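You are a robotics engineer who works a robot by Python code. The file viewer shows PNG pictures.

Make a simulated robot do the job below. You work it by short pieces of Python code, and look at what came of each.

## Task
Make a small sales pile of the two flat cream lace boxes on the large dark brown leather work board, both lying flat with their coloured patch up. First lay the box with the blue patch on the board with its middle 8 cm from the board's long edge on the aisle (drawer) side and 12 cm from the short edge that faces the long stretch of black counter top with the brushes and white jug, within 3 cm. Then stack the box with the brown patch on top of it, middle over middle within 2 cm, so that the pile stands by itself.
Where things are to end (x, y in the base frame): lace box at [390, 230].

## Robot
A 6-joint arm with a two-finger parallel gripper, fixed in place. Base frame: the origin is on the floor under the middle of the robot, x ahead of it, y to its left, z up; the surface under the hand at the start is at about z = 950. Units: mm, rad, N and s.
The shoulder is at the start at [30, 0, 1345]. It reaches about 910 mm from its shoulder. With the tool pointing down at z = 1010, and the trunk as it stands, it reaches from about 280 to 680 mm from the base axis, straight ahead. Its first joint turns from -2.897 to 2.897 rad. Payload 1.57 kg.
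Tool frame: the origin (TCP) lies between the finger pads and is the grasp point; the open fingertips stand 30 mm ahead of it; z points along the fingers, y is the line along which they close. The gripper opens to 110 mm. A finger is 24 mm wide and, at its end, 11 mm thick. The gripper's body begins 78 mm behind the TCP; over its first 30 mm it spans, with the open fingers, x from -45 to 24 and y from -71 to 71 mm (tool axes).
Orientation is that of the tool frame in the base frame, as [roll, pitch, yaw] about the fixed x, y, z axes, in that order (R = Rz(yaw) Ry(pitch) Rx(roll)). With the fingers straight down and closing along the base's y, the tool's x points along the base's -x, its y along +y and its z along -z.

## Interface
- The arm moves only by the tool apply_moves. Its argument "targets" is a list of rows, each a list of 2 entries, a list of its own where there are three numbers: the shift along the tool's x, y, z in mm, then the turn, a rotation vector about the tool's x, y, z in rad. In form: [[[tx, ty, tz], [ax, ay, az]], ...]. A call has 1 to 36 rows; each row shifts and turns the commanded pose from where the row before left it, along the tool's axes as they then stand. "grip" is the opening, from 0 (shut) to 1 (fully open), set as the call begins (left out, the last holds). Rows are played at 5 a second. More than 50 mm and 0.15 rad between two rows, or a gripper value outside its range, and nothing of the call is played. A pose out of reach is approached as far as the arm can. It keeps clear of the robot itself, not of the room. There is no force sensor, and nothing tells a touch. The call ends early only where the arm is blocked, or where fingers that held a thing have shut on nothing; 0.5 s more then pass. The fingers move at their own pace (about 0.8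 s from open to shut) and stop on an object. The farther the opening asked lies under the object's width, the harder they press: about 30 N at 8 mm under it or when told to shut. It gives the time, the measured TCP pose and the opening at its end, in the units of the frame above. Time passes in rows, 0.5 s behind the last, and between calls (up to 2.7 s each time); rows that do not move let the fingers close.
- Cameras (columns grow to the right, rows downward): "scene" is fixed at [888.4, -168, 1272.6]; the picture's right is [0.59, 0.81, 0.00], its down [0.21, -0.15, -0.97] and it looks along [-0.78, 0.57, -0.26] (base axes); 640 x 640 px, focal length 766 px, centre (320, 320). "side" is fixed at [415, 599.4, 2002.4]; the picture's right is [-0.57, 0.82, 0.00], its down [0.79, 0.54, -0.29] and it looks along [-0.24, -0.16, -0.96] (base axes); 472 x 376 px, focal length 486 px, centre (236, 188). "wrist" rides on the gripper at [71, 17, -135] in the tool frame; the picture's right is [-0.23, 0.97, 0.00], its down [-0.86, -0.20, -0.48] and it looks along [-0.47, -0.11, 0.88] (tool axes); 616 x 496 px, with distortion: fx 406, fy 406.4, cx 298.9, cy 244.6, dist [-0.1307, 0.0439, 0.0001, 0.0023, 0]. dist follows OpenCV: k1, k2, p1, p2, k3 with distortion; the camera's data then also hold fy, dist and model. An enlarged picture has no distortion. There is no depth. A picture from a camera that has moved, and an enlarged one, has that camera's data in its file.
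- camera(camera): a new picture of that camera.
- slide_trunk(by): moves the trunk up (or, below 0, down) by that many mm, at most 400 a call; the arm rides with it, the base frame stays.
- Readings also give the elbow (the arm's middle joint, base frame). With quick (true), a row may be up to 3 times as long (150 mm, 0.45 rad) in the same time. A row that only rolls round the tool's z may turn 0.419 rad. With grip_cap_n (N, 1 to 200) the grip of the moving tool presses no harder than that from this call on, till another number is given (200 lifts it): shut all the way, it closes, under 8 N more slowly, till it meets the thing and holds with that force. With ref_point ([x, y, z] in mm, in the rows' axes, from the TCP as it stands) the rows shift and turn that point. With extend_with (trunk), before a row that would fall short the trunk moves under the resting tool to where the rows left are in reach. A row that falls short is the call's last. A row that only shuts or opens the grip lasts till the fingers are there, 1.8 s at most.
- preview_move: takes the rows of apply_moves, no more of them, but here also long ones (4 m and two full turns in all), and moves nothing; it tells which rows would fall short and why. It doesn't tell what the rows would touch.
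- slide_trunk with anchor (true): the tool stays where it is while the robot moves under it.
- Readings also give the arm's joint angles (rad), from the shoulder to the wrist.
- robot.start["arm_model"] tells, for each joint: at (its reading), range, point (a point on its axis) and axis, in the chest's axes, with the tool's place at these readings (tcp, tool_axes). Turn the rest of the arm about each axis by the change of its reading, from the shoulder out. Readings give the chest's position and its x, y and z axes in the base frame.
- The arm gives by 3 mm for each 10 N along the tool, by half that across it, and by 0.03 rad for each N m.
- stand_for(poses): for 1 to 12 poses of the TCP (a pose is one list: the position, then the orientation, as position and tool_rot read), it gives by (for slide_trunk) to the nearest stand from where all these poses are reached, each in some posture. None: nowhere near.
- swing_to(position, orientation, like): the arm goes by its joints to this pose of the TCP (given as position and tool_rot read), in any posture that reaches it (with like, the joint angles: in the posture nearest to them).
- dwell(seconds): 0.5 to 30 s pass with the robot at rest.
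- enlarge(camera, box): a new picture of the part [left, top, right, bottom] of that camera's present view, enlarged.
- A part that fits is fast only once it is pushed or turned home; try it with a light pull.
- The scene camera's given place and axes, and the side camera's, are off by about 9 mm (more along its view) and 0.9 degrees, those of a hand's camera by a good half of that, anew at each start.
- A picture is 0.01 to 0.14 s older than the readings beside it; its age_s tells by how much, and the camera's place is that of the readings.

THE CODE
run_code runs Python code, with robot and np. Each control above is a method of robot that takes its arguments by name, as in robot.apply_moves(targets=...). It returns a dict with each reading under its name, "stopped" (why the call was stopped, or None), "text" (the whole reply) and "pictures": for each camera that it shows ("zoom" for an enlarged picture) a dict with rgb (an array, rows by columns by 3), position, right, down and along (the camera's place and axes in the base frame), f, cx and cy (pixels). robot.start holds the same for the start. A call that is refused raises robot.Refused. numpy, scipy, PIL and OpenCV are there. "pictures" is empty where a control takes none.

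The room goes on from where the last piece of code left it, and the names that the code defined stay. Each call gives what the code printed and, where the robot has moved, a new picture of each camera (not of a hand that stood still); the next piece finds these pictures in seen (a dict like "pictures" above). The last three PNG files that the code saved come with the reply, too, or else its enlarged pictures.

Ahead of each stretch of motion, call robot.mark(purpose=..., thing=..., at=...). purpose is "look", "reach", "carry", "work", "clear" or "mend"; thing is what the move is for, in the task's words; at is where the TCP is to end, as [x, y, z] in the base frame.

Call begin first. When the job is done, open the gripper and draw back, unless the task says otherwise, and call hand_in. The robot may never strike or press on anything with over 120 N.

Request:
begin()

```text
The code runs in /workdir/runs/start0.
time: 0.0
position: [184.4, 400.4, 1175.9]
tool_rot: [3.141, 0.0, -3.141]
width: 110.1
joint angles: [-1.201, 0.483, 0.0, 1.934, -0.22, 0.843, 0.981]
elbow: [97.9, 178.2, 1631.8]
trunk travel left (down, up): [-338.0, 252.0]
chest position: [-0.7, 0.9, 1343.8]
chest axes: [[1.0, 0.0, 0.0], [0.0, 1.0, 0.0], [0.0, 0.0, 1.0]]
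at 0 s; pictures: scene, wrist, side
```

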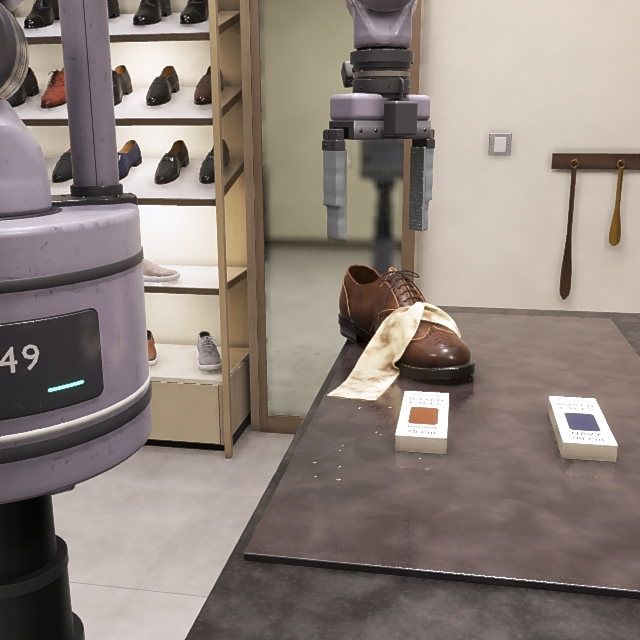

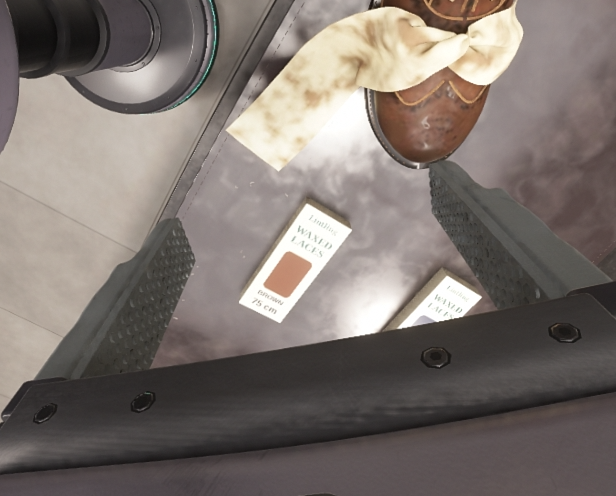

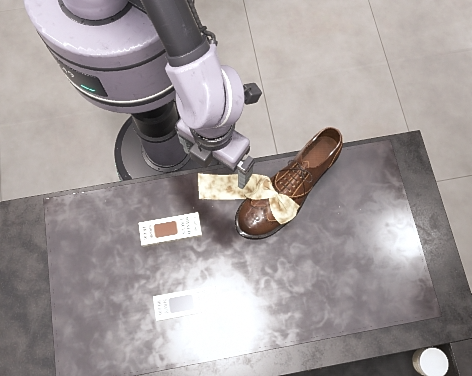

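```python
print(robot.start.keys())
for k,v in robot.start.items():
    if k not in('pictures',): print(k,v)
for c,p in robot.start['pictures'].items():
    print(c,{k:v for k,v in p.items() if k!='rgb'})
z1=robot.enlarge(camera='side',box=[20,160,260,376])
z2=robot.enlarge(camera='scene',box=[220,340,640,640])
z3=robot.enlarge(camera='wrist',box=[180,150,500,380])
for z in (z1,z2,z3):
    p=z['pictures']['zoom'];print({k:v for k,v in p.items() if k!='rgb'},p['rgb'].shape)
```

```text
dict_keys(['stopped', 'text', 'time', 'position', 'tool_rot', 'width', 'joint angles', 'elbow', 'trunk travel left (down, up)', 'chest position', 'chest axes', 'pictures', 'arm_model'])
stopped None
text time: 0.0
position: [184.4, 400.4, 1175.9]
tool_rot: [3.141, 0.0, -3.141]
width: 110.1
joint angles: [-1.201, 0.483, 0.0, 1.934, -0.22, 0.843, 0.981]
elbow: [97.9, 178.2, 1631.8]
trunk travel left (down, up): [-338.0, 252.0]
chest position: [-0.7, 0.9, 1343.8]
chest axes: [[1.0, 0.0, 0.0], [0.0, 1.0, 0.0], [0.0, 0.0, 1.0]]
time 0.0
position [184.4, 400.4, 1175.9]
tool_rot [3.141, 0.0, -3.141]
width 110.1
joint angles [-1.201, 0.483, 0.0, 1.934, -0.22, 0.843, 0.981]
elbow [97.9, 178.2, 1631.8]
trunk travel left (down, up) [-338.0, 252.0]
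chest position [-0.7, 0.9, 1343.8]
chest axes [[1.0, 0.0, 0.0], [0.0, 1.0, 0.0], [0.0, 0.0, 1.0]]
arm_model {'at': [-1.20096, 0.48276, 0.0, 1.934, -0.22078, 0.84352, 0.98018], 'range': [[-2.86234, 2.86234], [-1.46608, 2.05949], [0.0, 0.0], [0.03491, 2.56563], [-2.86234, 2.86234], [-2.86234, 2.86234], [-3.00197, 3.00197]], 'point': [[30.0, 0.0, -161.9], [30.0, 0.0, 0.0], [47.3, 44.6, 91.2], [99.3, 178.7, 287.0], [133.5, 266.9, 235.3], [185.1, 400.0, 74.0], [185.1, 400.0, 4.0]], 'axis': [[0.0, 0.0, -1.0], [-0.9324, 0.3615, 0.0], [0.0, 0.0, 0.0], [-0.9324, 0.3615, 0.0], [0.2397, 0.6181, -0.7487], [-0.7192, 0.4822, -0.5002], [0.0, 0.0, -1.0]], 'slides': [False, False, False, False, False, False, False], 'tcp': [185.1, 400.0, -169.0], 'tool_axes': [[-1.0, 0.0, 0.0], [0.0, 1.0, 0.0], [0.0, 0.0, -1.0]]}
scene {'position': array([ 888.4, -168. , 1272.6]), 'right': array([0.5871, 0.8095, 0.    ]), 'down': array([ 0.2079, -0.1508, -0.9665]), 'along': array([-0.7823,  0.5674, -0.2568]), 'f': 765.7, 'cx': 320.0, 'cy': 320.0, 'age_s': 0.091}
wrist {'position': array([ 112.6,  418.4, 1312.7]), 'right': array([ 2.275e-01,  9.737e-01, -3.000e-04]), 'down': array([ 0.8553, -0.1996,  0.4781]), 'along': array([ 0.4655, -0.1092, -0.8783]), 'f': 406.0, 'cx': 298.9, 'cy': 244.6, 'fy': 406.4, 'dist': array([-1.307e-01,  4.390e-02,  1.000e-04,  2.300e-03,  0.000e+00]), 'model': 'radial', 'age_s': 0.041}
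side {'position': array([ 415. ,  599.4, 2002.4]), 'right': array([-0.5656,  0.8247,  0.    ]), 'down': array([ 0.7898,  0.5417, -0.2876]), 'along': array([-0.2372, -0.1627, -0.9577]), 'f': 486.1, 'cx': 236.0, 'cy': 188.0, 'age_s': 0.1}
{'position': array([ 415. ,  599.4, 2002.4]), 'right': array([-0.5656,  0.8247,  0.    ]), 'down': array([ 0.7898,  0.5417, -0.2876]), 'along': array([-0.2372, -0.1627, -0.9577]), 'f': 846.1, 'cx': 403.1, 'cy': 48.7, 'age_s': 0.1} (376, 472, 3)
{'position': array([ 888.4, -168. , 1272.6]), 'right': array([0.5871, 0.8095, 0.    ]), 'down': array([ 0.2079, -0.1508, -0.9665]), 'along': array([-0.7823,  0.5674, -0.2568]), 'f': 1166.7, 'cx': 152.4, 'cy': 152.4, 'age_s': 0.091} (640, 640, 3)
{'position': array([ 112.6,  418.4, 1312.7]), 'right': array([ 2.275e-01,  9.737e-01, -3.000e-04]), 'down': array([ 0.8553, -0.1996,  0.4781]), 'along': array([ 0.4655, -0.1092, -0.8783]), 'f': 753.9, 'cx': 227.1, 'cy': 210.1, 'age_s': 0.041} (500, 616, 3)
at 0 s; pictures: 002_zoom.png, 003_zoom.png, 004_zoom.png
```

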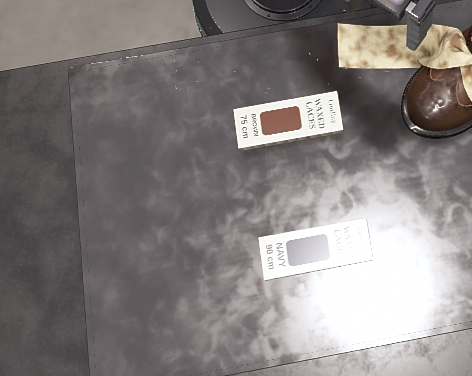

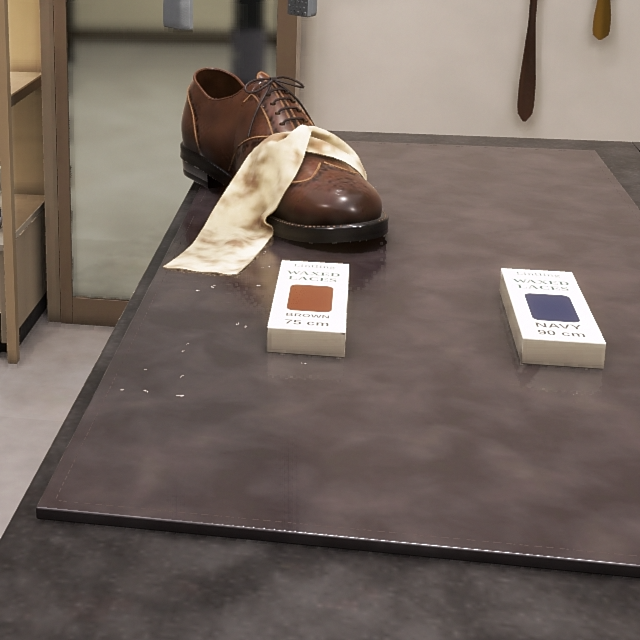

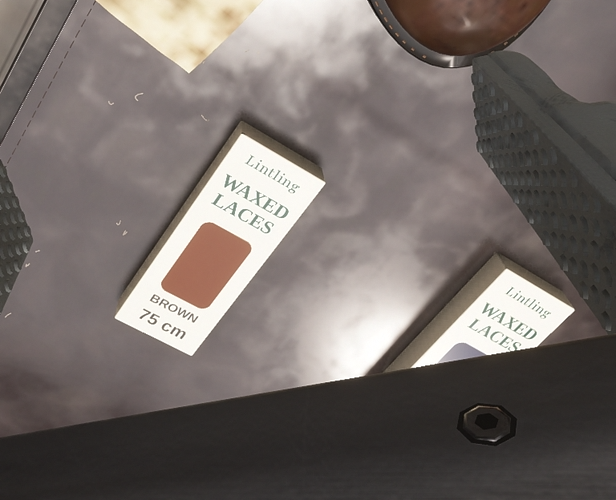

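```python
from PIL import Image
import cv2
def zoom(cam,box,name):
    p=robot.enlarge(camera=cam,box=box)['pictures']['zoom']
    Image.fromarray(p['rgb']).save(name+'.png'); return p
Z={}
Z['sc_br']=zoom('scene',[365,365,485,485],'sc_br')
Z['sc_bl']=zoom('scene',[520,370,640,490],'sc_bl')
Z['sc_cor']=zoom('scene',[210,490,330,610],'sc_cor')
```

```text
at 0 s; pictures: sc_br.png, sc_bl.png, sc_cor.png
```

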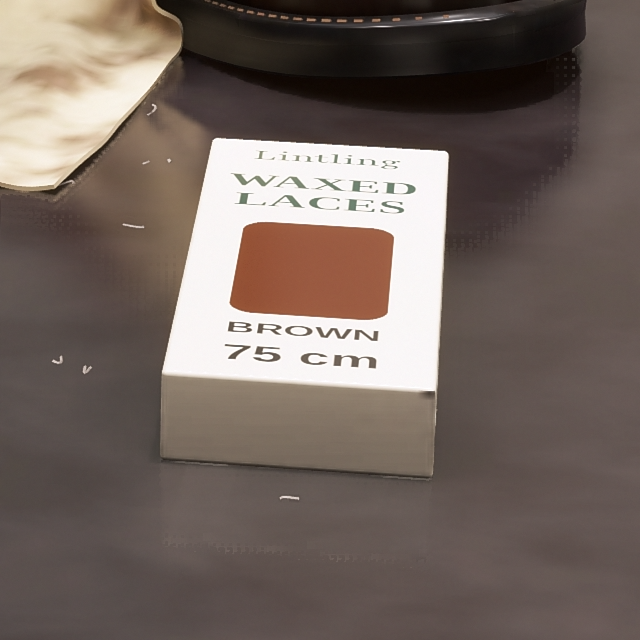

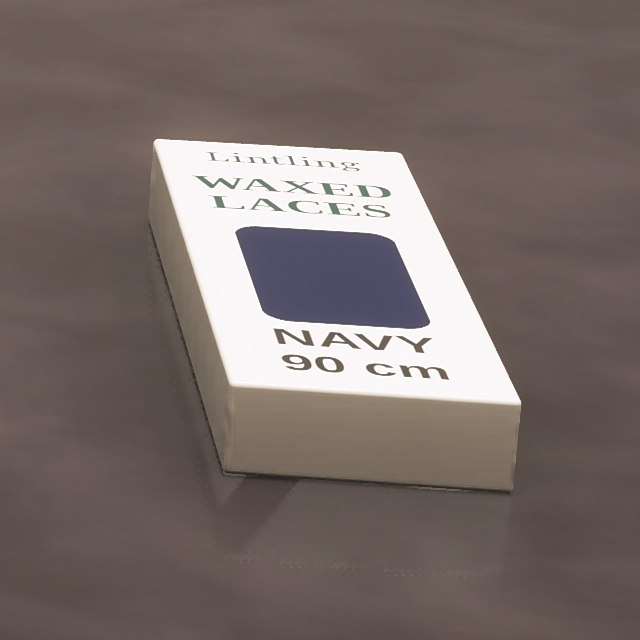

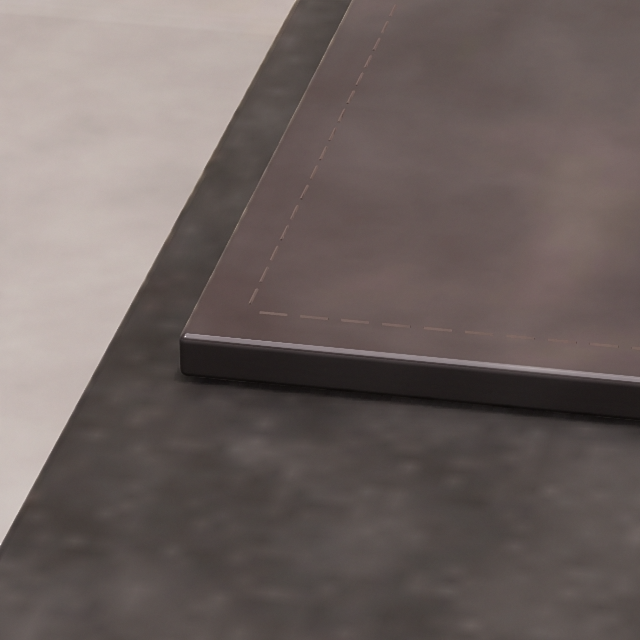

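```python
Z['si_br']=zoom('side',[120,190,220,270],'si_br')
Z['si_bl']=zoom('side',[135,263,235,343],'si_bl')
Z['si_cor']=zoom('side',[10,165,110,245],'si_cor')
```

```text
at 0 s; pictures: si_br.png, si_bl.png, si_cor.png
```

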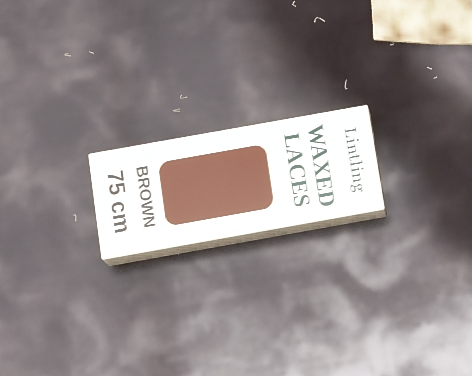

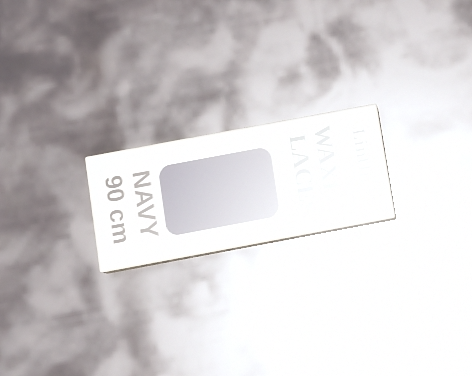

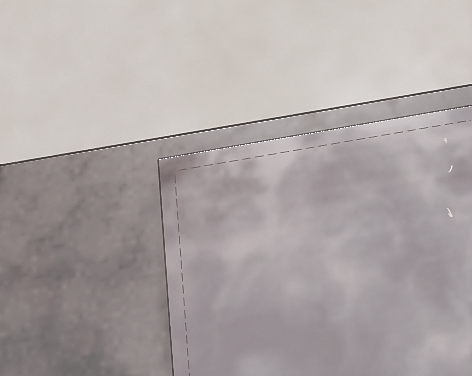

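```python
Z['wr0']=z3['pictures']['zoom']
def ray(p,uv):
    d=p['along']+p['right']*(uv[0]-p['cx'])/p['f']+p['down']*(uv[1]-p['cy'])/p.get('fy',p['f'])
    return p['position'],d/np.linalg.norm(d)
def onz(p,uv,z):
    o,d=ray(p,uv);return o+d*(z-o[2])/d[2]
def tri(obs):
    A=np.zeros((3,3));b=np.zeros(3)
    rs=[ray(Z[k],uv) for k,uv in obs]
    for o,d in rs:
        M=np.eye(3)-np.outer(d,d);A+=M;b+=M@o
    x=np.linalg.solve(A,b)
    return x,[round(float(np.linalg.norm(np.cross(x-o,d))),1) for o,d in rs]
np.set_printoptions(precision=1,suppress=True)
br={'sc_br':[(213,139),(448,151),(437,391),(162,373)],'si_br':[(368,105),(385,210),(102,260),(89,154)],'wr0':[(243,133),(325,183),(191,355),(115,318)]}
bl={'sc_bl':[(154,140),(401,153),(521,403),(229,385)],'si_bl':[(376,104),(395,218),(101,272),(85,157)],'wr0':[(505,267),(574,310)]}
for B in(br,bl):
    for i in range(4):
        print(tri([(k,v[i]) for k,v in B.items() if len(v)>i]))
    for k,v in B.items():
        P=np.array([onz(Z[k],uv,968) for uv in v]);print(k,P.tolist() and P[:,:2].ravel(),P.mean(0),[round(np.linalg.norm(P[i]-P[i-1]),1) for i in range(len(P))])
print(tri([('sc_cor',(183,336)),('si_cor',(158,158))]))
print(onz(Z['sc_cor'],(183,336),952),onz(Z['si_cor'],(158,158),952))
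S=robot.start['pictures']
for uv in [(44,198),(393,138),(440,316),(58,375)]: print(uv,onz(S['side'],uv,952))
for uv in [(244,553),(640,592),(611,318),(345,345)]: print(uv,onz(S['scene'],uv,952))
```

```text
(array([258.6, 394.5, 966.3]), [13.3, 10.6, 3.2])
(array([295.1, 429.5, 966.3]), [13.2, 10.7, 3.0])
(array([386.9, 335.3, 967.3]), [12.4, 9.7, 3.1])
(array([350.6, 300.3, 967.7]), [12.1, 9.3, 3.0])
sc_br [274.9 397.4 309.9 433.1 398.8 340.7 362.9 305.3] [336.6 369.1 968. ] [np.float64(127.4), np.float64(49.9), np.float64(128.2), np.float64(50.4)]
si_br [251.6 386.7 287.5 422.1 379.4 329.  343.6 293.8] [315.5 357.9 968. ] [np.float64(130.7), np.float64(50.4), np.float64(130.8), np.float64(50.2)]
wr0 [254.9 393.  291.3 427.8 383.9 333.3 348.4 298.1] [319.7 363.1 968. ] [np.float64(133.2), np.float64(50.3), np.float64(132.3), np.float64(49.9)]
(array([368.1, 515.2, 965.6]), [13.1, 12.0, 2.0])
(array([404.5, 550.4, 966.3]), [12.7, 12.5, 1.5])
(array([496.4, 455.8, 967.7]), [11.7, 11.7])
(array([460.5, 420.6, 967.8]), [11.4, 11.4])
sc_bl [382.7 517.3 418.1 552.9 507.1 460.9 471.3 425. ] [444.8 489.  968. ] [np.float64(128.0), np.float64(50.1), np.float64(128.0), np.float64(50.6)]
si_bl [359.3 507.2 394.9 542.6 486.3 449.8 451.1 414.2] [422.9 478.5 968. ] [np.float64(130.7), np.float64(50.2), np.float64(130.2), np.float64(50.1)]
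wr0 [363.8 514.4 401.7 550.5] [382.7 532.5 968. ] [np.float64(52.3), np.float64(52.3)]
(array([425.1,  86. , 951. ]), [8.7, 8.7])
[436.2  88.9 952. ] [419.5  79.  952. ]
(44, 198) [417.7  79.1 952. ]
(393, 138) [-152.1  653.7  952. ]
(440, 316) [144.  930.8 952. ]
(58, 375) [684.1 347.4 952. ]
(244, 553) [436.   88.7 952. ]
(640, 592) [641.  287.2 952. ]
(611, 318) [182.7 935.8 952. ]
(345, 345) [ 47.5 486.8 952. ]
at 0 s; pictures: none, as the robot has not moved
```

```python
Z['sc_g0']=zoom('scene',[305,110,455,260],'sc_g0')
Z['si_g0']=zoom('side',[170,120,280,208],'si_g0')
Z['wr_full0']=zoom('wrist',[0,0,616,496],'wr_full0')
yaw=np.pi-np.pi/4
print(robot.stand_for(poses=[[428,484,982,np.pi,0,yaw],[428,484,1080,np.pi,0,yaw],[392,228,982,np.pi,0,yaw],[320,363,982,np.pi,0,yaw],[392,228,1130,np.pi,0,yaw]])['text'])
```

```text
by: None
at 0 s; pictures: scene, wrist, side, sc_g0.png, si_g0.png, wr_full0.png
```

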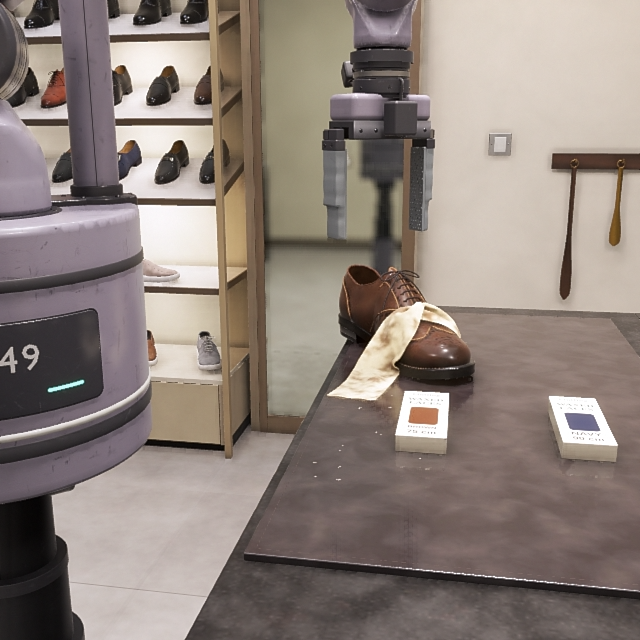

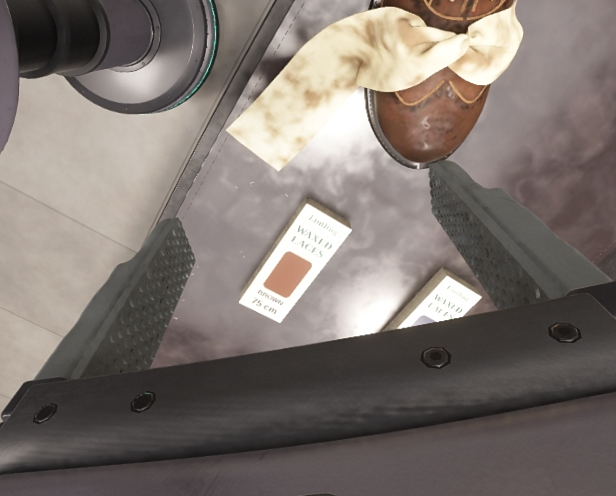

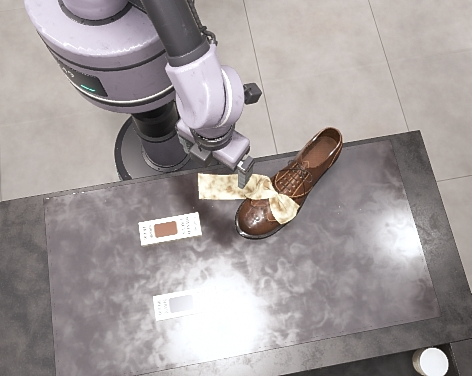

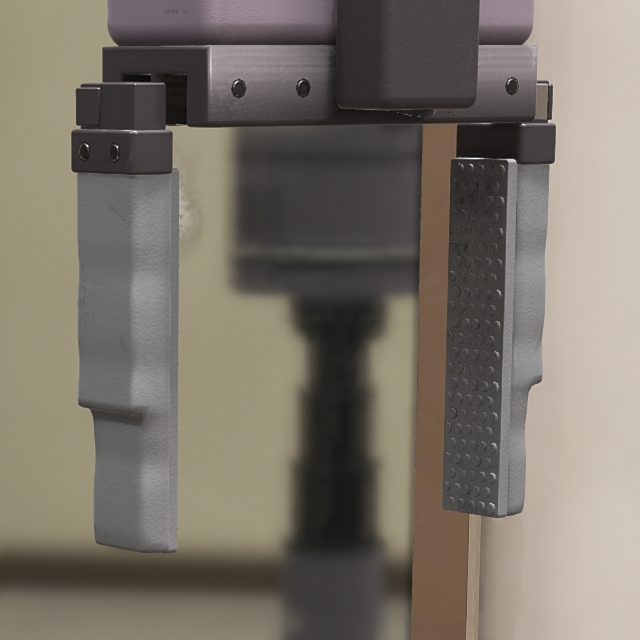

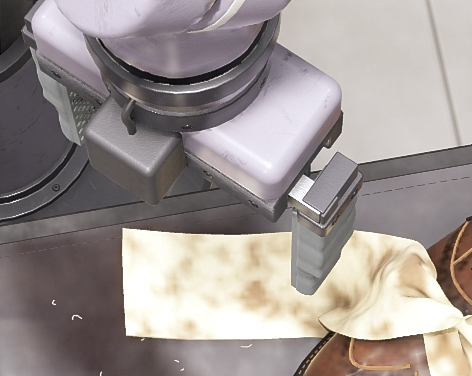

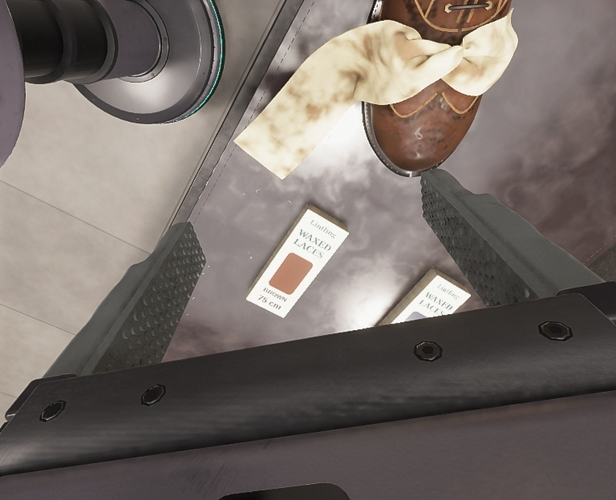

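```python
from scipy.spatial.transform import Rotation as Ro
for p in [[428,484,982],[428,484,1080],[428,484,1030],[392,228,982],[320,363,982],[392,228,1130]]:
    print(p,[robot.stand_for(poses=[p+[np.pi,0,y]]).get('by') for y in (yaw,yaw-np.pi)])
def Rof(rpy): return Ro.from_euler('xyz',rpy).as_matrix()
def rel(p0,R0,p1,R1):
    return [(R0.T@(np.array(p1)-np.array(p0))).tolist(),Ro.from_matrix(R0.T@R1).as_rotvec().tolist()]
p0=np.array(robot.start['position']);R0=Rof(robot.start['tool_rot'])
Rg=Rof([np.pi,0,yaw])
W=[(p0,R0),([428,484,1060],Rg),([428,484,982],Rg),([428,484,1030],Rg),([392,228,1030],Rg),([392,228,982],Rg)]
r=robot.preview_move(targets=[rel(*W[i],*W[i+1]) for i in range(len(W)-1)]);print(r['text'])
def proj(p,X):
    d=np.array(X)-p['position'];z=d@p['along']
    return np.array([p['cx']+p['f']*(d@p['right'])/z,p['cy']+p['f']*(d@p['down'])/z])
for sx in(-12,12):
  for sy in(-55,55):
    X=p0+R0@np.array([sx,sy,30]);print(sx,sy,proj(Z['sc_g0'],X),proj(Z['si_g0'],X),proj(Z['wr_full0'],X))
```

```text
[428, 484, 982] [-100.0, -100.0]
[428, 484, 1080] [0.0, 0.0]
[428, 484, 1030] [0.0, 0.0]
[392, 228, 982] [0.0, 0.0]
[320, 363, 982] [0.0, 0.0]
[392, 228, 1130] [0.0, 0.0]
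every row is in reach
-12 -55 [ 99.4 522.9] [ 87.8 145.3] [202.  259.1]
-12 55 [410.4 489.4] [294.4 280.4] [413.  215.3]
12 -55 [ 46.5 512.4] [119.7 103.3] [184.9 218.4]
12 55 [354.9 480.2] [325.6 236.8] [408.5 168.8]
at 0 s; pictures: scene, wrist, side
```

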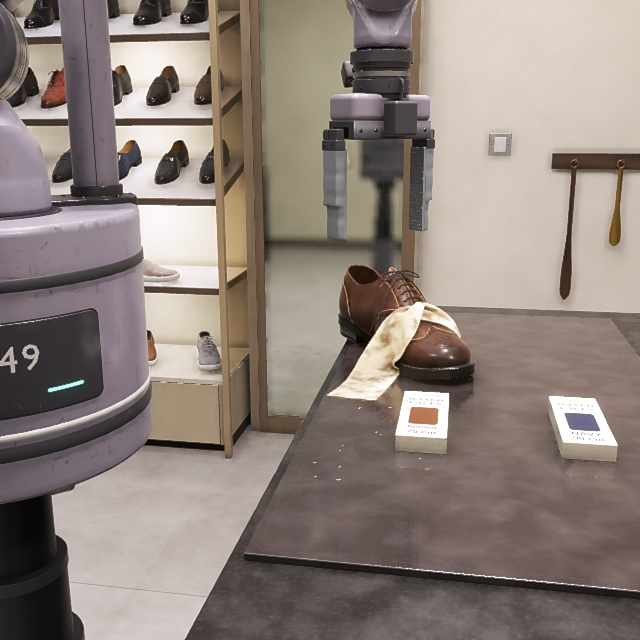

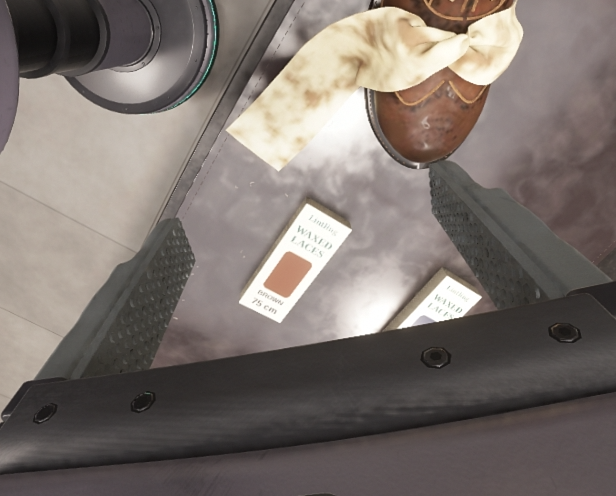

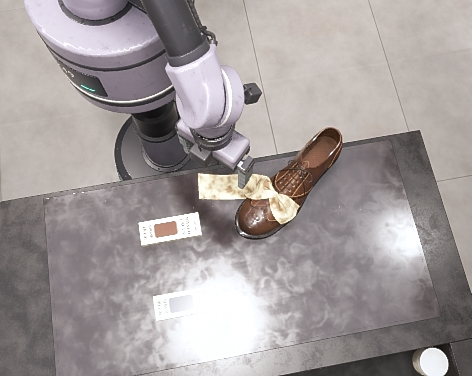

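```python
from scipy.optimize import least_squares
# observation store: (picture key, camera, tool pose, kind, index, uv)
T0=(p0,R0,110.1)
OBS=[]
camof=lambda k:{'sc':'scene','si':'side','wr':'wrist'}[k[:2]]
for nm,B in(('br',br),('bl',bl)):
    for k,v in B.items():
        for i,uv in enumerate(v): OBS.append((k,T0,nm,(i,1),uv))
OBS+=[('sc_br',T0,'br',(3,0),(160,459)),('sc_br',T0,'br',(2,0),(433,477)),('sc_bl',T0,'bl',(3,0),(224,472)),('sc_bl',T0,'bl',(2,0),(513,491))]
OBS+=[('sc_cor',T0,'cor',0,(183,336)),('si_cor',T0,'cor',0,(158,158))]
OBS+=[('sc_g0',T0,'f',(-1,1),(499,516)),('sc_g0',T0,'f',(1,1),(443,509)),('sc_g0',T0,'f',(-1,-1),(177,550)),
      ('wr_full0',T0,'f',(1,-1),(188,221)),('wr_full0',T0,'f',(-1,-1),(206,260)),('wr_full0',T0,'f',(1,1),(420,174)),('wr_full0',T0,'f',(-1,1),(424,218)),
      ('si_g0',T0,'f',(-1,1),(291,284)),('si_g0',T0,'f',(-1,-1),(79,146))]
NAMES=['br','bl']
INIT={'br':[320,363,2.35],'bl':[428,484,2.35]}
def corr(k,T,x):
    p=dict(Z[k]);c=camof(k);j={'scene':0,'side':6,'wrist':12}[c]
    C=np.stack([p['right'],p['down'],p['along']],1)
    p['position']=p['position']+C@x[j:j+3]
    C=C@Ro.from_rotvec(x[j+3:j+6]).as_matrix()
    p['right'],p['down'],p['along']=C.T
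    return p
def point(T,kind,idx,x):
    L,Wd,H,zb,cx,cy,gap=x[18:25]
    if kind=='cor': return np.array([cx,cy,zb])
    if kind=='f': return T[0]+T[1]@np.array([12*idx[0],(T[2]+gap)/2*idx[1],30])
    j=25+3*NAMES.index(kind);bx,by,a=x[j:j+3]
    u=np.array([np.cos(a),np.sin(a),0]);v=np.array([np.sin(a),-np.cos(a),0])
    su,sv=[(1,-1),(1,1),(-1,1),(-1,-1)][idx[0]]
    return np.array([bx,by,zb+H*idx[1]])+su*L/2*u+sv*Wd/2*v
def res(x,show=False):
    r=[]
    for k,T,kind,idx,uv in OBS:
        p=corr(k,T,x);X=point(T,kind,idx,x)
        d=np.linalg.norm(X-p['position']);e=(proj(p,X)-uv)*d/p['f']
        s=1.0 if (kind=='f')!=(k[:2]=='wr') else 0.5
        if show: print(k,kind,idx,e)
        r+=list(e/s)
    r+=list(x[:18]/np.array(([6,6,10]+[.011]*3)*2+[3.5,3.5,5]+[.006]*3))
    return np.array(r)
def solve(show=False):
    x0=np.r_[np.zeros(18),130,50,18,950,423,84,3,np.ravel([INIT[n] for n in NAMES])]
    s=least_squares(res,x0,x_scale='jac');x=s.x;sd=np.sqrt(np.diag(np.linalg.inv(s.jac.T@s.jac)))
    if show: res(x,True)
    with np.printoptions(precision=3):
        print('cost',s.cost);print(x[:18].reshape(3,6));print('L W H zb cor gap',x[18:25],sd[18:25])
        for i,n in enumerate(NAMES): print(n,x[25+3*i:28+3*i],sd[25+3*i:28+3*i])
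    return x
X=solve(True)
c=corr('si_cor',T0,X)
Z['si_full0']=S['side'];c=corr('si_full0',T0,X)
Pb=[onz(c,uv,X[21]) for uv in [(43.5,198.5),(393,138),(440,316),(58,375)]];print(Pb)
```

```text
sc_br br (0, 1) [ 0.  -0.2]
sc_br br (1, 1) [0.1 0.2]
sc_br br (2, 1) [-0.1  0.1]
sc_br br (3, 1) [0.1 0. ]
si_br br (0, 1) [-0.1  0.1]
si_br br (1, 1) [-0.1 -0.1]
si_br br (2, 1) [ 0.1 -0.1]
si_br br (3, 1) [-0. -0.]
wr0 br (0, 1) [-0.6  0.1]
wr0 br (1, 1) [ 0.3 -0.1]
wr0 br (2, 1) [ 0.4 -0.1]
wr0 br (3, 1) [-0.3 -0.8]
sc_bl bl (0, 1) [-0.2 -0.2]
sc_bl bl (1, 1) [0.1 0. ]
sc_bl bl (2, 1) [0.1 0.1]
sc_bl bl (3, 1) [ 0.2 -0.1]
si_bl bl (0, 1) [ 0.1 -0.1]
si_bl bl (1, 1) [ 0.1 -0.1]
si_bl bl (2, 1) [-0.3  0.2]
si_bl bl (3, 1) [ 0.2 -0.1]
wr0 bl (0, 1) [0.2 0.8]
wr0 bl (1, 1) [-0.1 -0.2]
sc_br br (3, 0) [ 0.1 -0.1]
sc_br br (2, 0) [-0.   0.2]
sc_bl bl (3, 0) [-0.2 -0.1]
sc_bl bl (2, 0) [-0.1  0.2]
sc_cor cor 0 [-0.  -0.1]
si_cor cor 0 [-0.1  0.1]
sc_g0 f (-1, 1) [-0.1  0.1]
sc_g0 f (1, 1) [-0.3 -0.5]
sc_g0 f (-1, -1) [-0.5  0.4]
wr_full0 f (1, -1) [0.5 0.1]
wr_full0 f (-1, -1) [-0.3  0.8]
wr_full0 f (1, 1) [ 0.  -0.9]
wr_full0 f (-1, 1) [-0.3  0.1]
si_g0 f (-1, 1) [0.2 0.6]
si_g0 f (-1, -1) [ 0.2 -0.2]
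cost 11.240450013091502
[[-5.508 -1.082  4.132  0.008 -0.018 -0.002]
 [ 3.547  0.517 -7.601  0.002 -0.001 -0.003]
 [-3.096 -1.065 -1.462  0.001 -0.002 -0.009]]
L W H zb cor gap [131.055  50.378  17.171 954.752 419.93   80.537   4.053] [0.982 0.414 0.366 1.605 2.193 2.529 1.05 ]
br [314.578 360.581   2.354] [1.158 0.783 0.004]
bl [421.892 481.966   2.354] [1.805 1.13  0.004]
[array([419.5,  80.4, 954.8]), array([-156.6,  655.8,  954.8]), array([140.2, 935.1, 954.8]), array([684.6, 351.1, 954.8])]
at 0 s; pictures: none, as the robot has not moved
```

```python
from scipy.spatial.transform import Slerp
CMD=[p0.copy(),R0.copy()]
def plan(pts,R1=None,step=40,rnd=25,astep=0.13):
    P=[CMD[0]]+[np.array(q,float) for q in pts];Ra=CMD[1];Rb=Ra if R1 is None else R1
    D=[P[0]]
    for i in range(1,len(P)-1):
        a=P[i-1]-P[i];b=P[i+1]-P[i];la,lb=np.linalg.norm(a),np.linalg.norm(b)
        A=P[i]+a/la*min(rnd,la*.5);B=P[i]+b/lb*min(rnd,lb*.5)
        D+=[(1-t)**2*A+2*t*(1-t)*P[i]+t*t*B for t in np.linspace(0,1,20)]
    D=np.array(D+[P[-1]]);s=np.r_[0,np.cumsum(np.linalg.norm(np.diff(D,axis=0),axis=1))]
    rv=Ro.from_matrix(Ra.T@Rb).as_rotvec()
    n=int(max(2,np.ceil(1.5*s[-1]/step),np.ceil(1.5*np.linalg.norm(rv)/astep)))
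    t=np.linspace(0,1,n+1);e=3*t*t-2*t**3
    poses=[(np.array([np.interp(k*s[-1],s,D[:,j]) for j in range(3)]),Ra@Ro.from_rotvec(k*rv).as_matrix()) for k in e]
    return [rel(*poses[i],*poses[i+1]) for i in range(n)],poses[-1]
def go(pts,R1=None,step=40,rnd=25,**kw):
    global last
    rows,end=plan(pts,R1,step,rnd)
    last=robot.apply_moves(targets=rows,**kw);CMD[0],CMD[1]=end
    print(last['text'],last['stopped'],'\ncmd',CMD[0]);return last
Rg=Rof([np.pi,0,2.354])
robot.mark(purpose='reach',thing='lace box with the blue patch',at=[422,482,989])
go([[422,482,1050]],Rg,grip=0.73)
def Tnow(): return (np.array(last['position']),Rof(last['tool_rot']),last['width'])
T1=Tnow()
Z['wr1']=zoom('wrist',[130,130,500,428],'wr1')
Z['sc_g1']=zoom('scene',[480,290,640,450],'sc_g1')
```

```text
time: 2.7
position: [423.9, 481.8, 1050.7]
tool_rot: [-3.138, -0.005, 2.351]
width: 80.0
joint angles: [-0.883, 1.215, 0.0, 0.916, -0.321, 1.19, 1.346]
elbow: [243.7, 258.2, 1429.7]
joints allow a turn about the tool's z of: [1.571, -4.363]
trunk travel left (down, up): [-338.0, 252.0]
chest position: [-0.6, 0.7, 1343.8]
chest axes: [[1.0, 0.0, 0.0], [0.0, 1.0, 0.0002], [0.0, -0.0002, 1.0]] None 
cmd [ 422.  482. 1050.]
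at 3 s; pictures: scene, wrist, side, wr1.png, sc_g1.png
```

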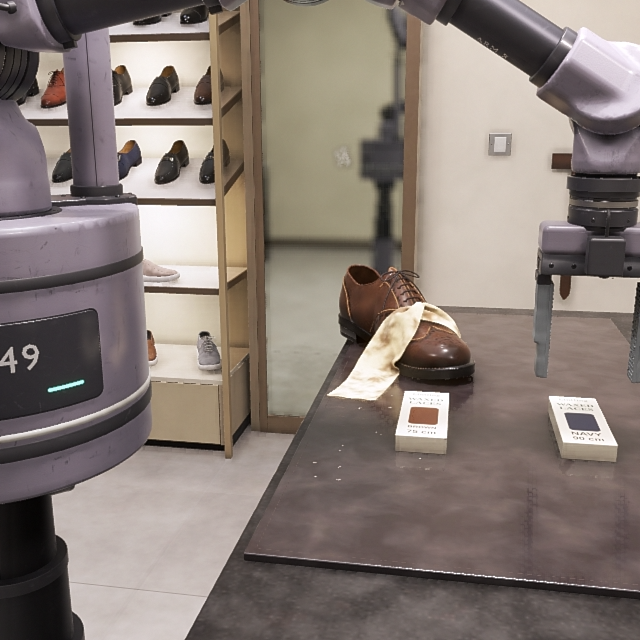

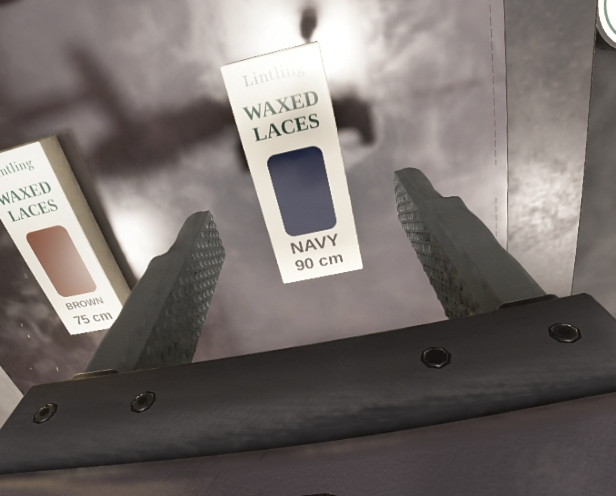

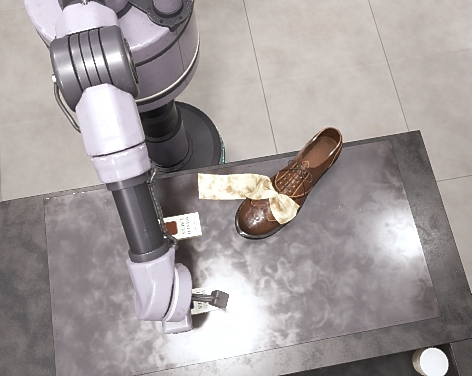

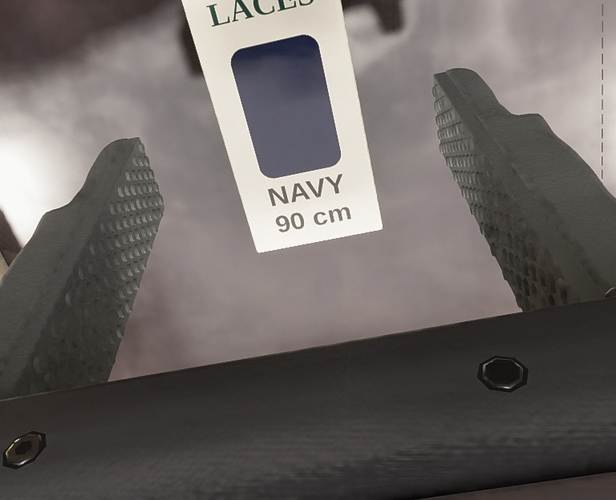

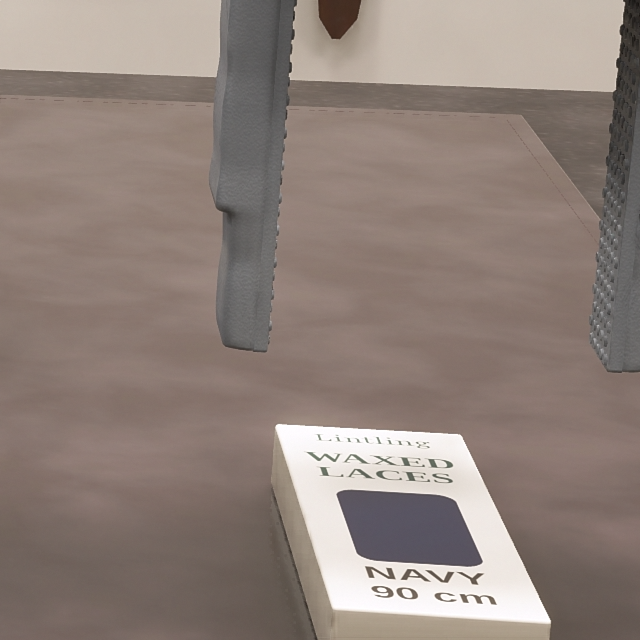

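```python
Z['wr1b']=zoom('wrist',[130,30,460,296],'wr1b')
Z['wr1c']=zoom('wrist',[0,120,280,346],'wr1c')
for k,n in(('wr1b','bl'),('wr1c','br')):
    print([proj(corr(k,T1,X),point(T1,n,(i,1),X)) for i in range(4)])
print([(s,proj(corr('sc_g1',T1,X),point(T1,'f',s,X))) for s in[(-1,-1),(-1,1),(1,1)]])
```

```text
[array([187.2,  87.8]), array([365.9,  42. ]), array([437.7, 447.2]), array([299.1, 473.3])]
[array([-51.6, 101.2]), array([115.6,  59.5]), array([320.7, 440. ]), array([185.1, 465.1])]
[((-1, -1), array([258.1, 345.4])), ((-1, 1), array([604.7, 365. ])), ((1, 1), array([585.5, 334.6]))]
at 3 s; pictures: wr1b.png, wr1c.png
```

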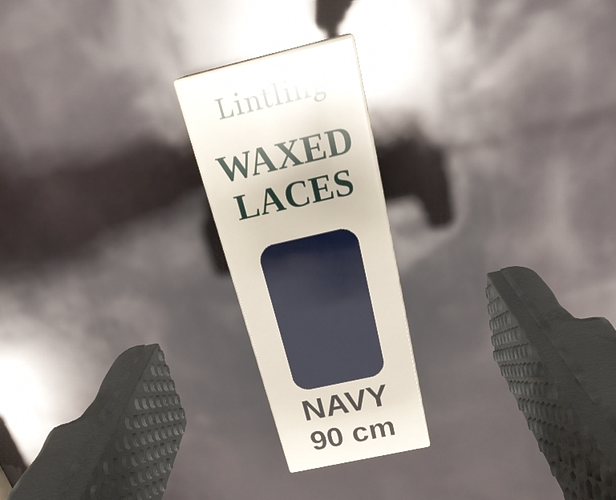

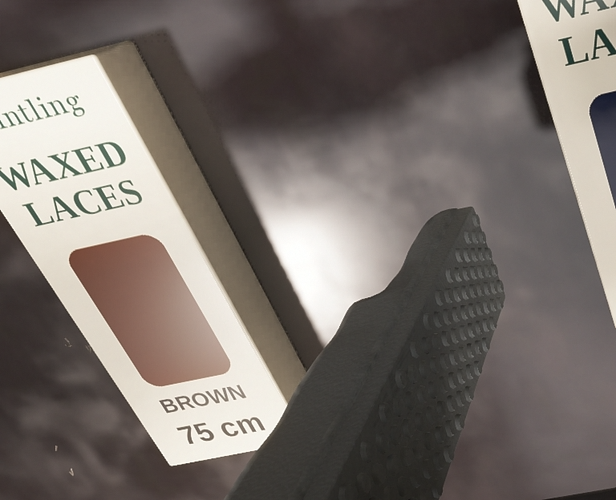

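```python
for i,uv in enumerate([(174,81),(354,34),(430,446),(290,473)]): OBS.append(('wr1b',T1,'bl',(i,1),uv))
OBS+=[('wr1c',T1,'br',(1,1),(96,54)),('wr1c',T1,'br',(3,1),(171,465)),('wr1c',T1,'br',(1,0),(133,41)),
 ('sc_g1',T1,'f',(-1,-1),(267,351)),('sc_g1',T1,'f',(-1,1),(610,372)),('sc_g1',T1,'f',(1,1),(591,341)),
 ('wr1b',T1,'f',(1,-1),(158,344)),('wr1b',T1,'f',(1,1),(487,273))]
TS=[T0,T1]
def res2(y,show=False):
    n=25+3*len(NAMES);x=y[:n];E=y[n:].reshape(-1,6);r=[]
    for k,T,kind,idx,uv in OBS:
        e6=E[[t is T for t in TS].index(True)];dR=Ro.from_rotvec(e6[3:]).as_matrix()
        p=corr(k,T,x);Xp=point(T,kind,idx,x)
        if kind=='f': Xp=T[0]+e6[:3]+dR@(Xp-T[0])
        if k[:2]=='wr':
            p['position']=T[0]+e6[:3]+dR@(p['position']-T[0])
            for a in('right','down','along'): p[a]=dR@p[a]
        d=np.linalg.norm(Xp-p['position']);e=(proj(p,Xp)-uv)*d/p['f']
        if show: print(k,kind,idx,e)
        r+=list(e/(0.9 if kind=='f' else 0.4))
    r+=list(x[:18]/np.array(([6,6,10]+[.011]*3)*2+[3.5,3.5,5]+[.006]*3))
    r+=list((E/np.array([.8]*3+[.003]*3)).ravel())
    return np.array(r)
def solve2(show=False):
    y0=np.r_[np.zeros(18),130,50,18,950,423,84,3,np.ravel([INIT[n] for n in NAMES]),np.zeros(6*len(TS))]
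    s=least_squares(res2,y0,x_scale='jac');x=s.x;sd=np.sqrt(np.diag(np.linalg.inv(s.jac.T@s.jac)))
    if show: res2(x,True)
    with np.printoptions(precision=3):
        print('cost',s.cost);print(x[:18].reshape(3,6));print('L W H zb cor gap',x[18:25],sd[18:25])
        for i,n in enumerate(NAMES): print(n,x[25+3*i:28+3*i],sd[25+3*i:28+3*i])
        print(x[25+3*len(NAMES):].reshape(-1,6))
    return x
X=solve2()
```

```text
cost 20.386149986841136
[[-4.552 -2.069 13.152  0.008 -0.019 -0.001]
 [ 2.597 -0.664  1.348  0.001  0.    -0.003]
 [-2.623 -0.901  1.29   0.002 -0.001 -0.006]]
L W H zb cor gap [129.808  49.803  16.958 956.522 417.33   84.158   2.358] [0.527 0.232 0.264 0.867 1.41  1.585 0.646]
br [313.176 361.467   2.353] [0.75  0.73  0.003]
bl [419.53  481.452   2.353] [0.799 0.759 0.003]
[[-0.125  0.207  0.166 -0.001  0.001 -0.   ]
 [ 0.284 -0.225 -0.175 -0.    -0.001  0.001]]
at 3 s; pictures: none, as the robot has not moved
```

```python
rows,_=plan([[418,481.7,989]],step=30);print(robot.preview_move(targets=rows)['text'])
robot.mark(purpose='reach',thing='lace box with the blue patch',at=[419.5,481.5,989])
r=go([[418,481.7,989]],step=30)
if r['stopped'] is None and np.linalg.norm(np.array(r['position'])-[419.5,481.5,989.5])<4:
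    last=robot.apply_moves(targets=[[[0,0,0],[0,0,0]]],grip=0,grip_cap_n=15);print(last['text'])
T2=Tnow()
Z['sc_g2']=zoom('scene',[510,350,640,480],'sc_g2')
Z['wr2']=zoom('wrist',[80,0,540,370],'wr2')
```

```text
every row is in reach
time: 3.9
position: [418.3, 482.6, 989.7]
tool_rot: [-3.14, -0.004, 2.351]
width: 80.0
joint angles: [-0.89, 1.333, 0.0, 0.871, -0.293, 1.1, 1.379]
elbow: [245.5, 267.1, 1388.9]
joints allow a turn about the tool's z of: [1.571, -4.363]
trunk travel left (down, up): [-338.0, 252.0]
chest position: [-0.7, 1.0, 1343.8]
chest axes: [[1.0, 0.0, 0.0], [0.0, 1.0, 0.0], [0.0, 0.0, 1.0]] None 
cmd [418.  481.7 989. ]
time: 5.9
position: [418.3, 482.7, 989.8]
tool_rot: [-3.14, -0.004, 2.351]
width: 48.4
joint angles: [-0.89, 1.333, 0.0, 0.871, -0.291, 1.098, 1.381]
elbow: [245.5, 267.1, 1388.9]
joints allow a turn about the tool's z of: [1.571, -4.363]
trunk travel left (down, up): [-338.0, 252.0]
chest position: [-0.7, 0.9, 1343.8]
chest axes: [[1.0, 0.0, 0.0], [0.0, 1.0, 0.0], [0.0, 0.0, 1.0]]
at 6 s; pictures: scene, wrist, side, sc_g2.png, wr2.png
```

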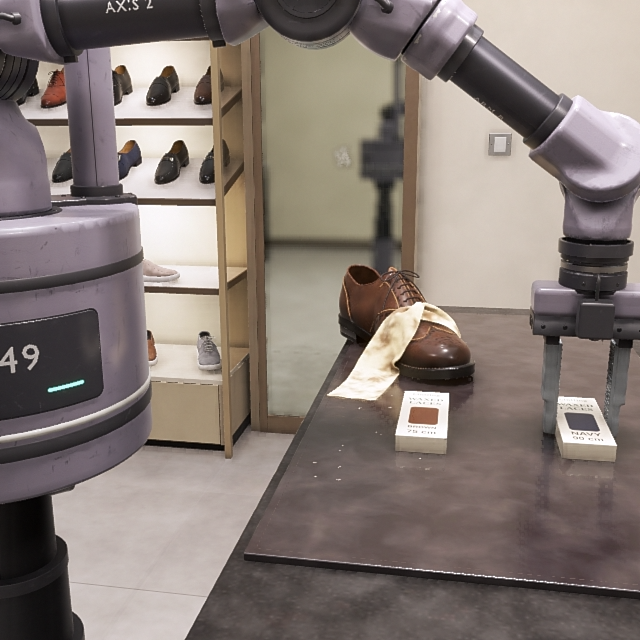

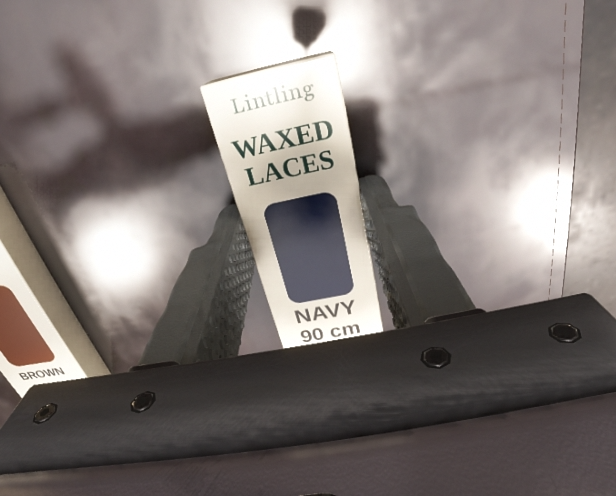

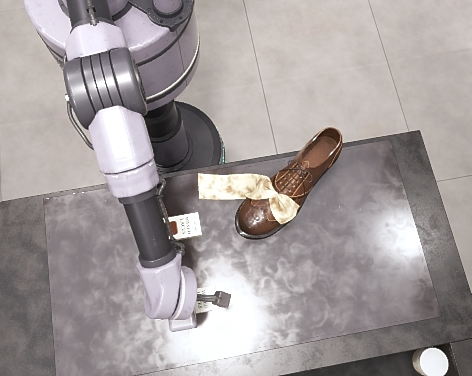

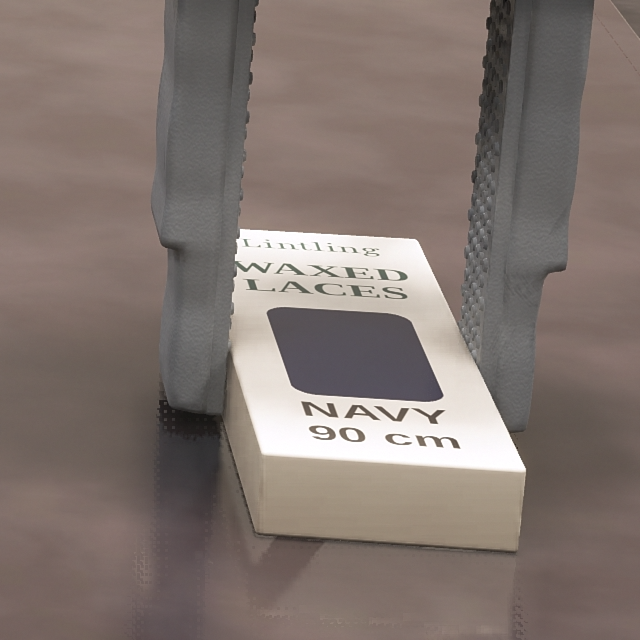

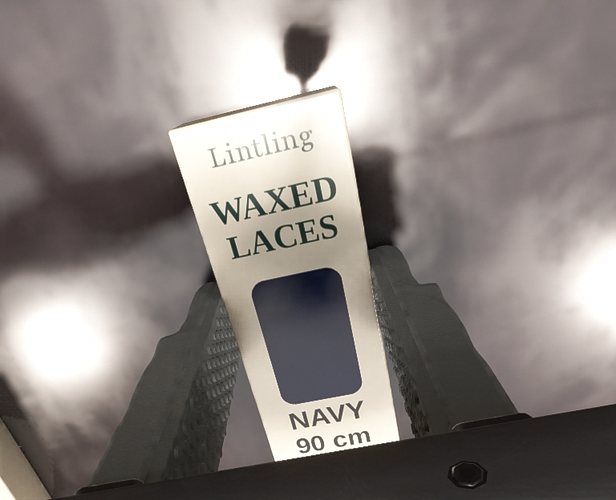

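```python
pts=[[418,481.7,1040],[388.8,226.5,1040],[388.8,226.5,989]]
rows,_=plan(pts,rnd=30);pv=robot.preview_move(targets=rows)['text'];print(pv)
if 'every row is in reach' in pv:
    robot.mark(purpose='carry',thing='lace box with the blue patch',at=[389,226.5,989])
    go(pts,rnd=30)
T3=Tnow()
Z['sc_g3']=zoom('scene',[300,400,440,540],'sc_g3')
Z['wr3']=zoom('wrist',[80,0,540,370],'wr3')
```

```text
every row is in reach
time: 8.8
position: [389.3, 224.4, 989.6]
tool_rot: [-3.141, 0.0, 2.351]
width: 48.4
joint angles: [-0.56, 0.92, 0.0, 1.918, -0.091, 0.349, 1.265]
elbow: [278.0, 156.6, 1524.4]
joints allow a turn about the tool's z of: [1.745, -4.189]
trunk travel left (down, up): [-338.0, 252.0]
chest position: [-0.7, 0.8, 1343.8]
chest axes: [[1.0, 0.0, 0.0], [0.0, 1.0, 0.0001], [0.0, -0.0001, 1.0]] None 
cmd [388.8 226.5 989. ]
at 9 s; pictures: scene, wrist, side, sc_g3.png, wr3.png
```

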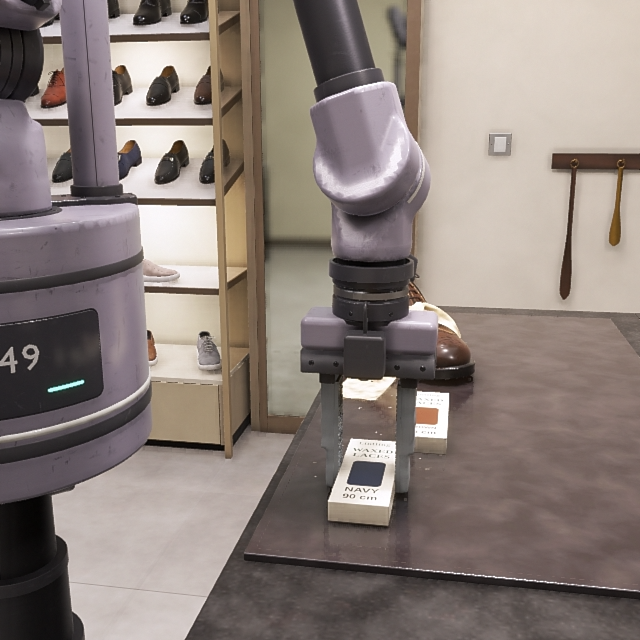

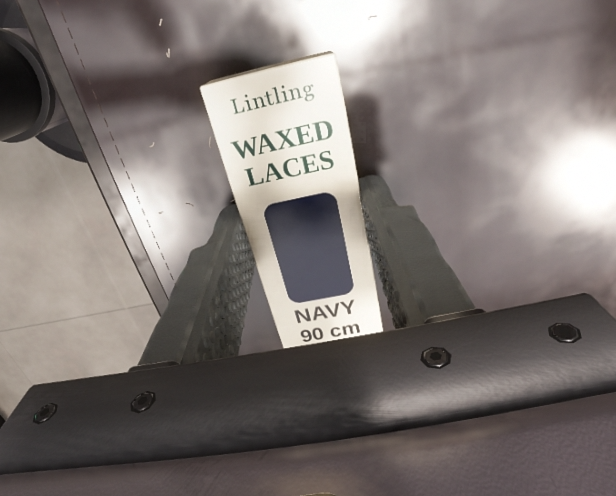

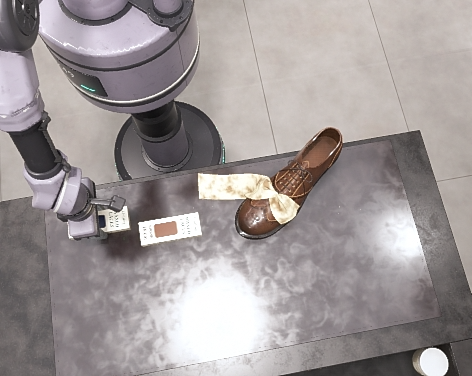

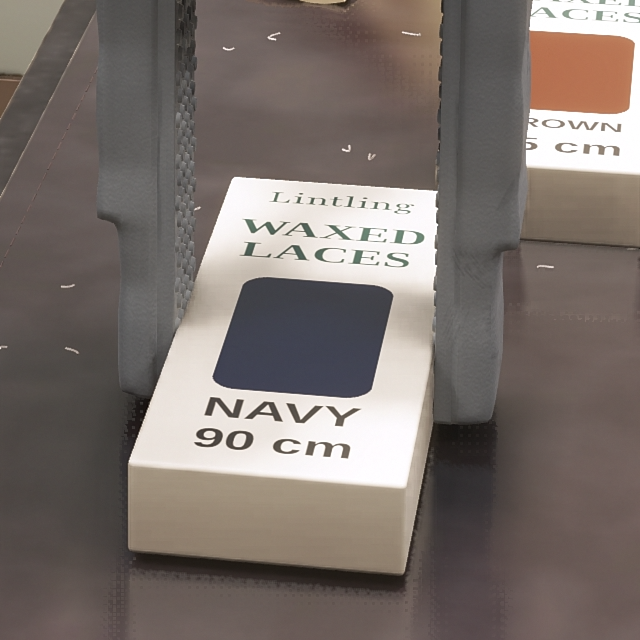

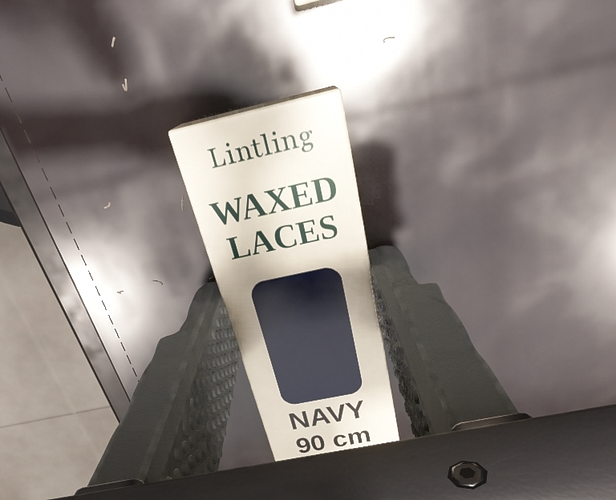

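```python
def corners(c,a,H=17,L=129.8,Wd=49.8):
    u=np.array([np.cos(a),np.sin(a),0]);v=np.array([np.sin(a),-np.cos(a),0])
    return {(i,t):np.array(c)+[0,0,H*t]+su*L/2*u+sv*Wd/2*v for i,(su,sv) in enumerate([(1,-1),(1,1),(-1,1),(-1,-1)]) for t in(0,1)}
def fitbox(obs,init):
    def f(q):
        C=corners(q[:3],q[3]);r=[]
        for k,idx,uv in obs:
            p=corr(k,None,X);r+=list((proj(p,C[idx])-uv)*np.linalg.norm(C[idx]-p['position'])/p['f'])
        return r
    s=least_squares(f,init);print(s.x[:3],round(s.x[3],3),'rms',np.sqrt(np.mean(s.fun**2)).round(2));return s.x
b2=fitbox([('sc_g2',(1,1),(416,239)),('sc_g2',(2,1),(526,470)),('sc_g2',(3,1),(261,454)),('sc_g2',(3,0),(257,533)),('sc_g2',(2,0),(518,551)),('wr2',(0,1),(168,131)),('wr2',(1,1),(338,88))],[419,482,956,2.35])
b3=fitbox([('sc_g3',(0,1),(232,177)),('sc_g3',(2,1),(406,486)),('sc_g3',(3,1),(128,463)),('sc_g3',(3,0),(129,550)),('sc_g3',(2,0),(404,574)),('wr3',(0,1),(168,131)),('wr3',(1,1),(338,88))],[389,225,956,2.35])
Z['t']=zoom('scene',[310,480,410,560],'t')
```

```text
[419.3 480.7 956.7] 2.358 rms 0.43
[389.3 225.2 958.6] 2.352 rms 0.6
at 9 s; pictures: t.png
```

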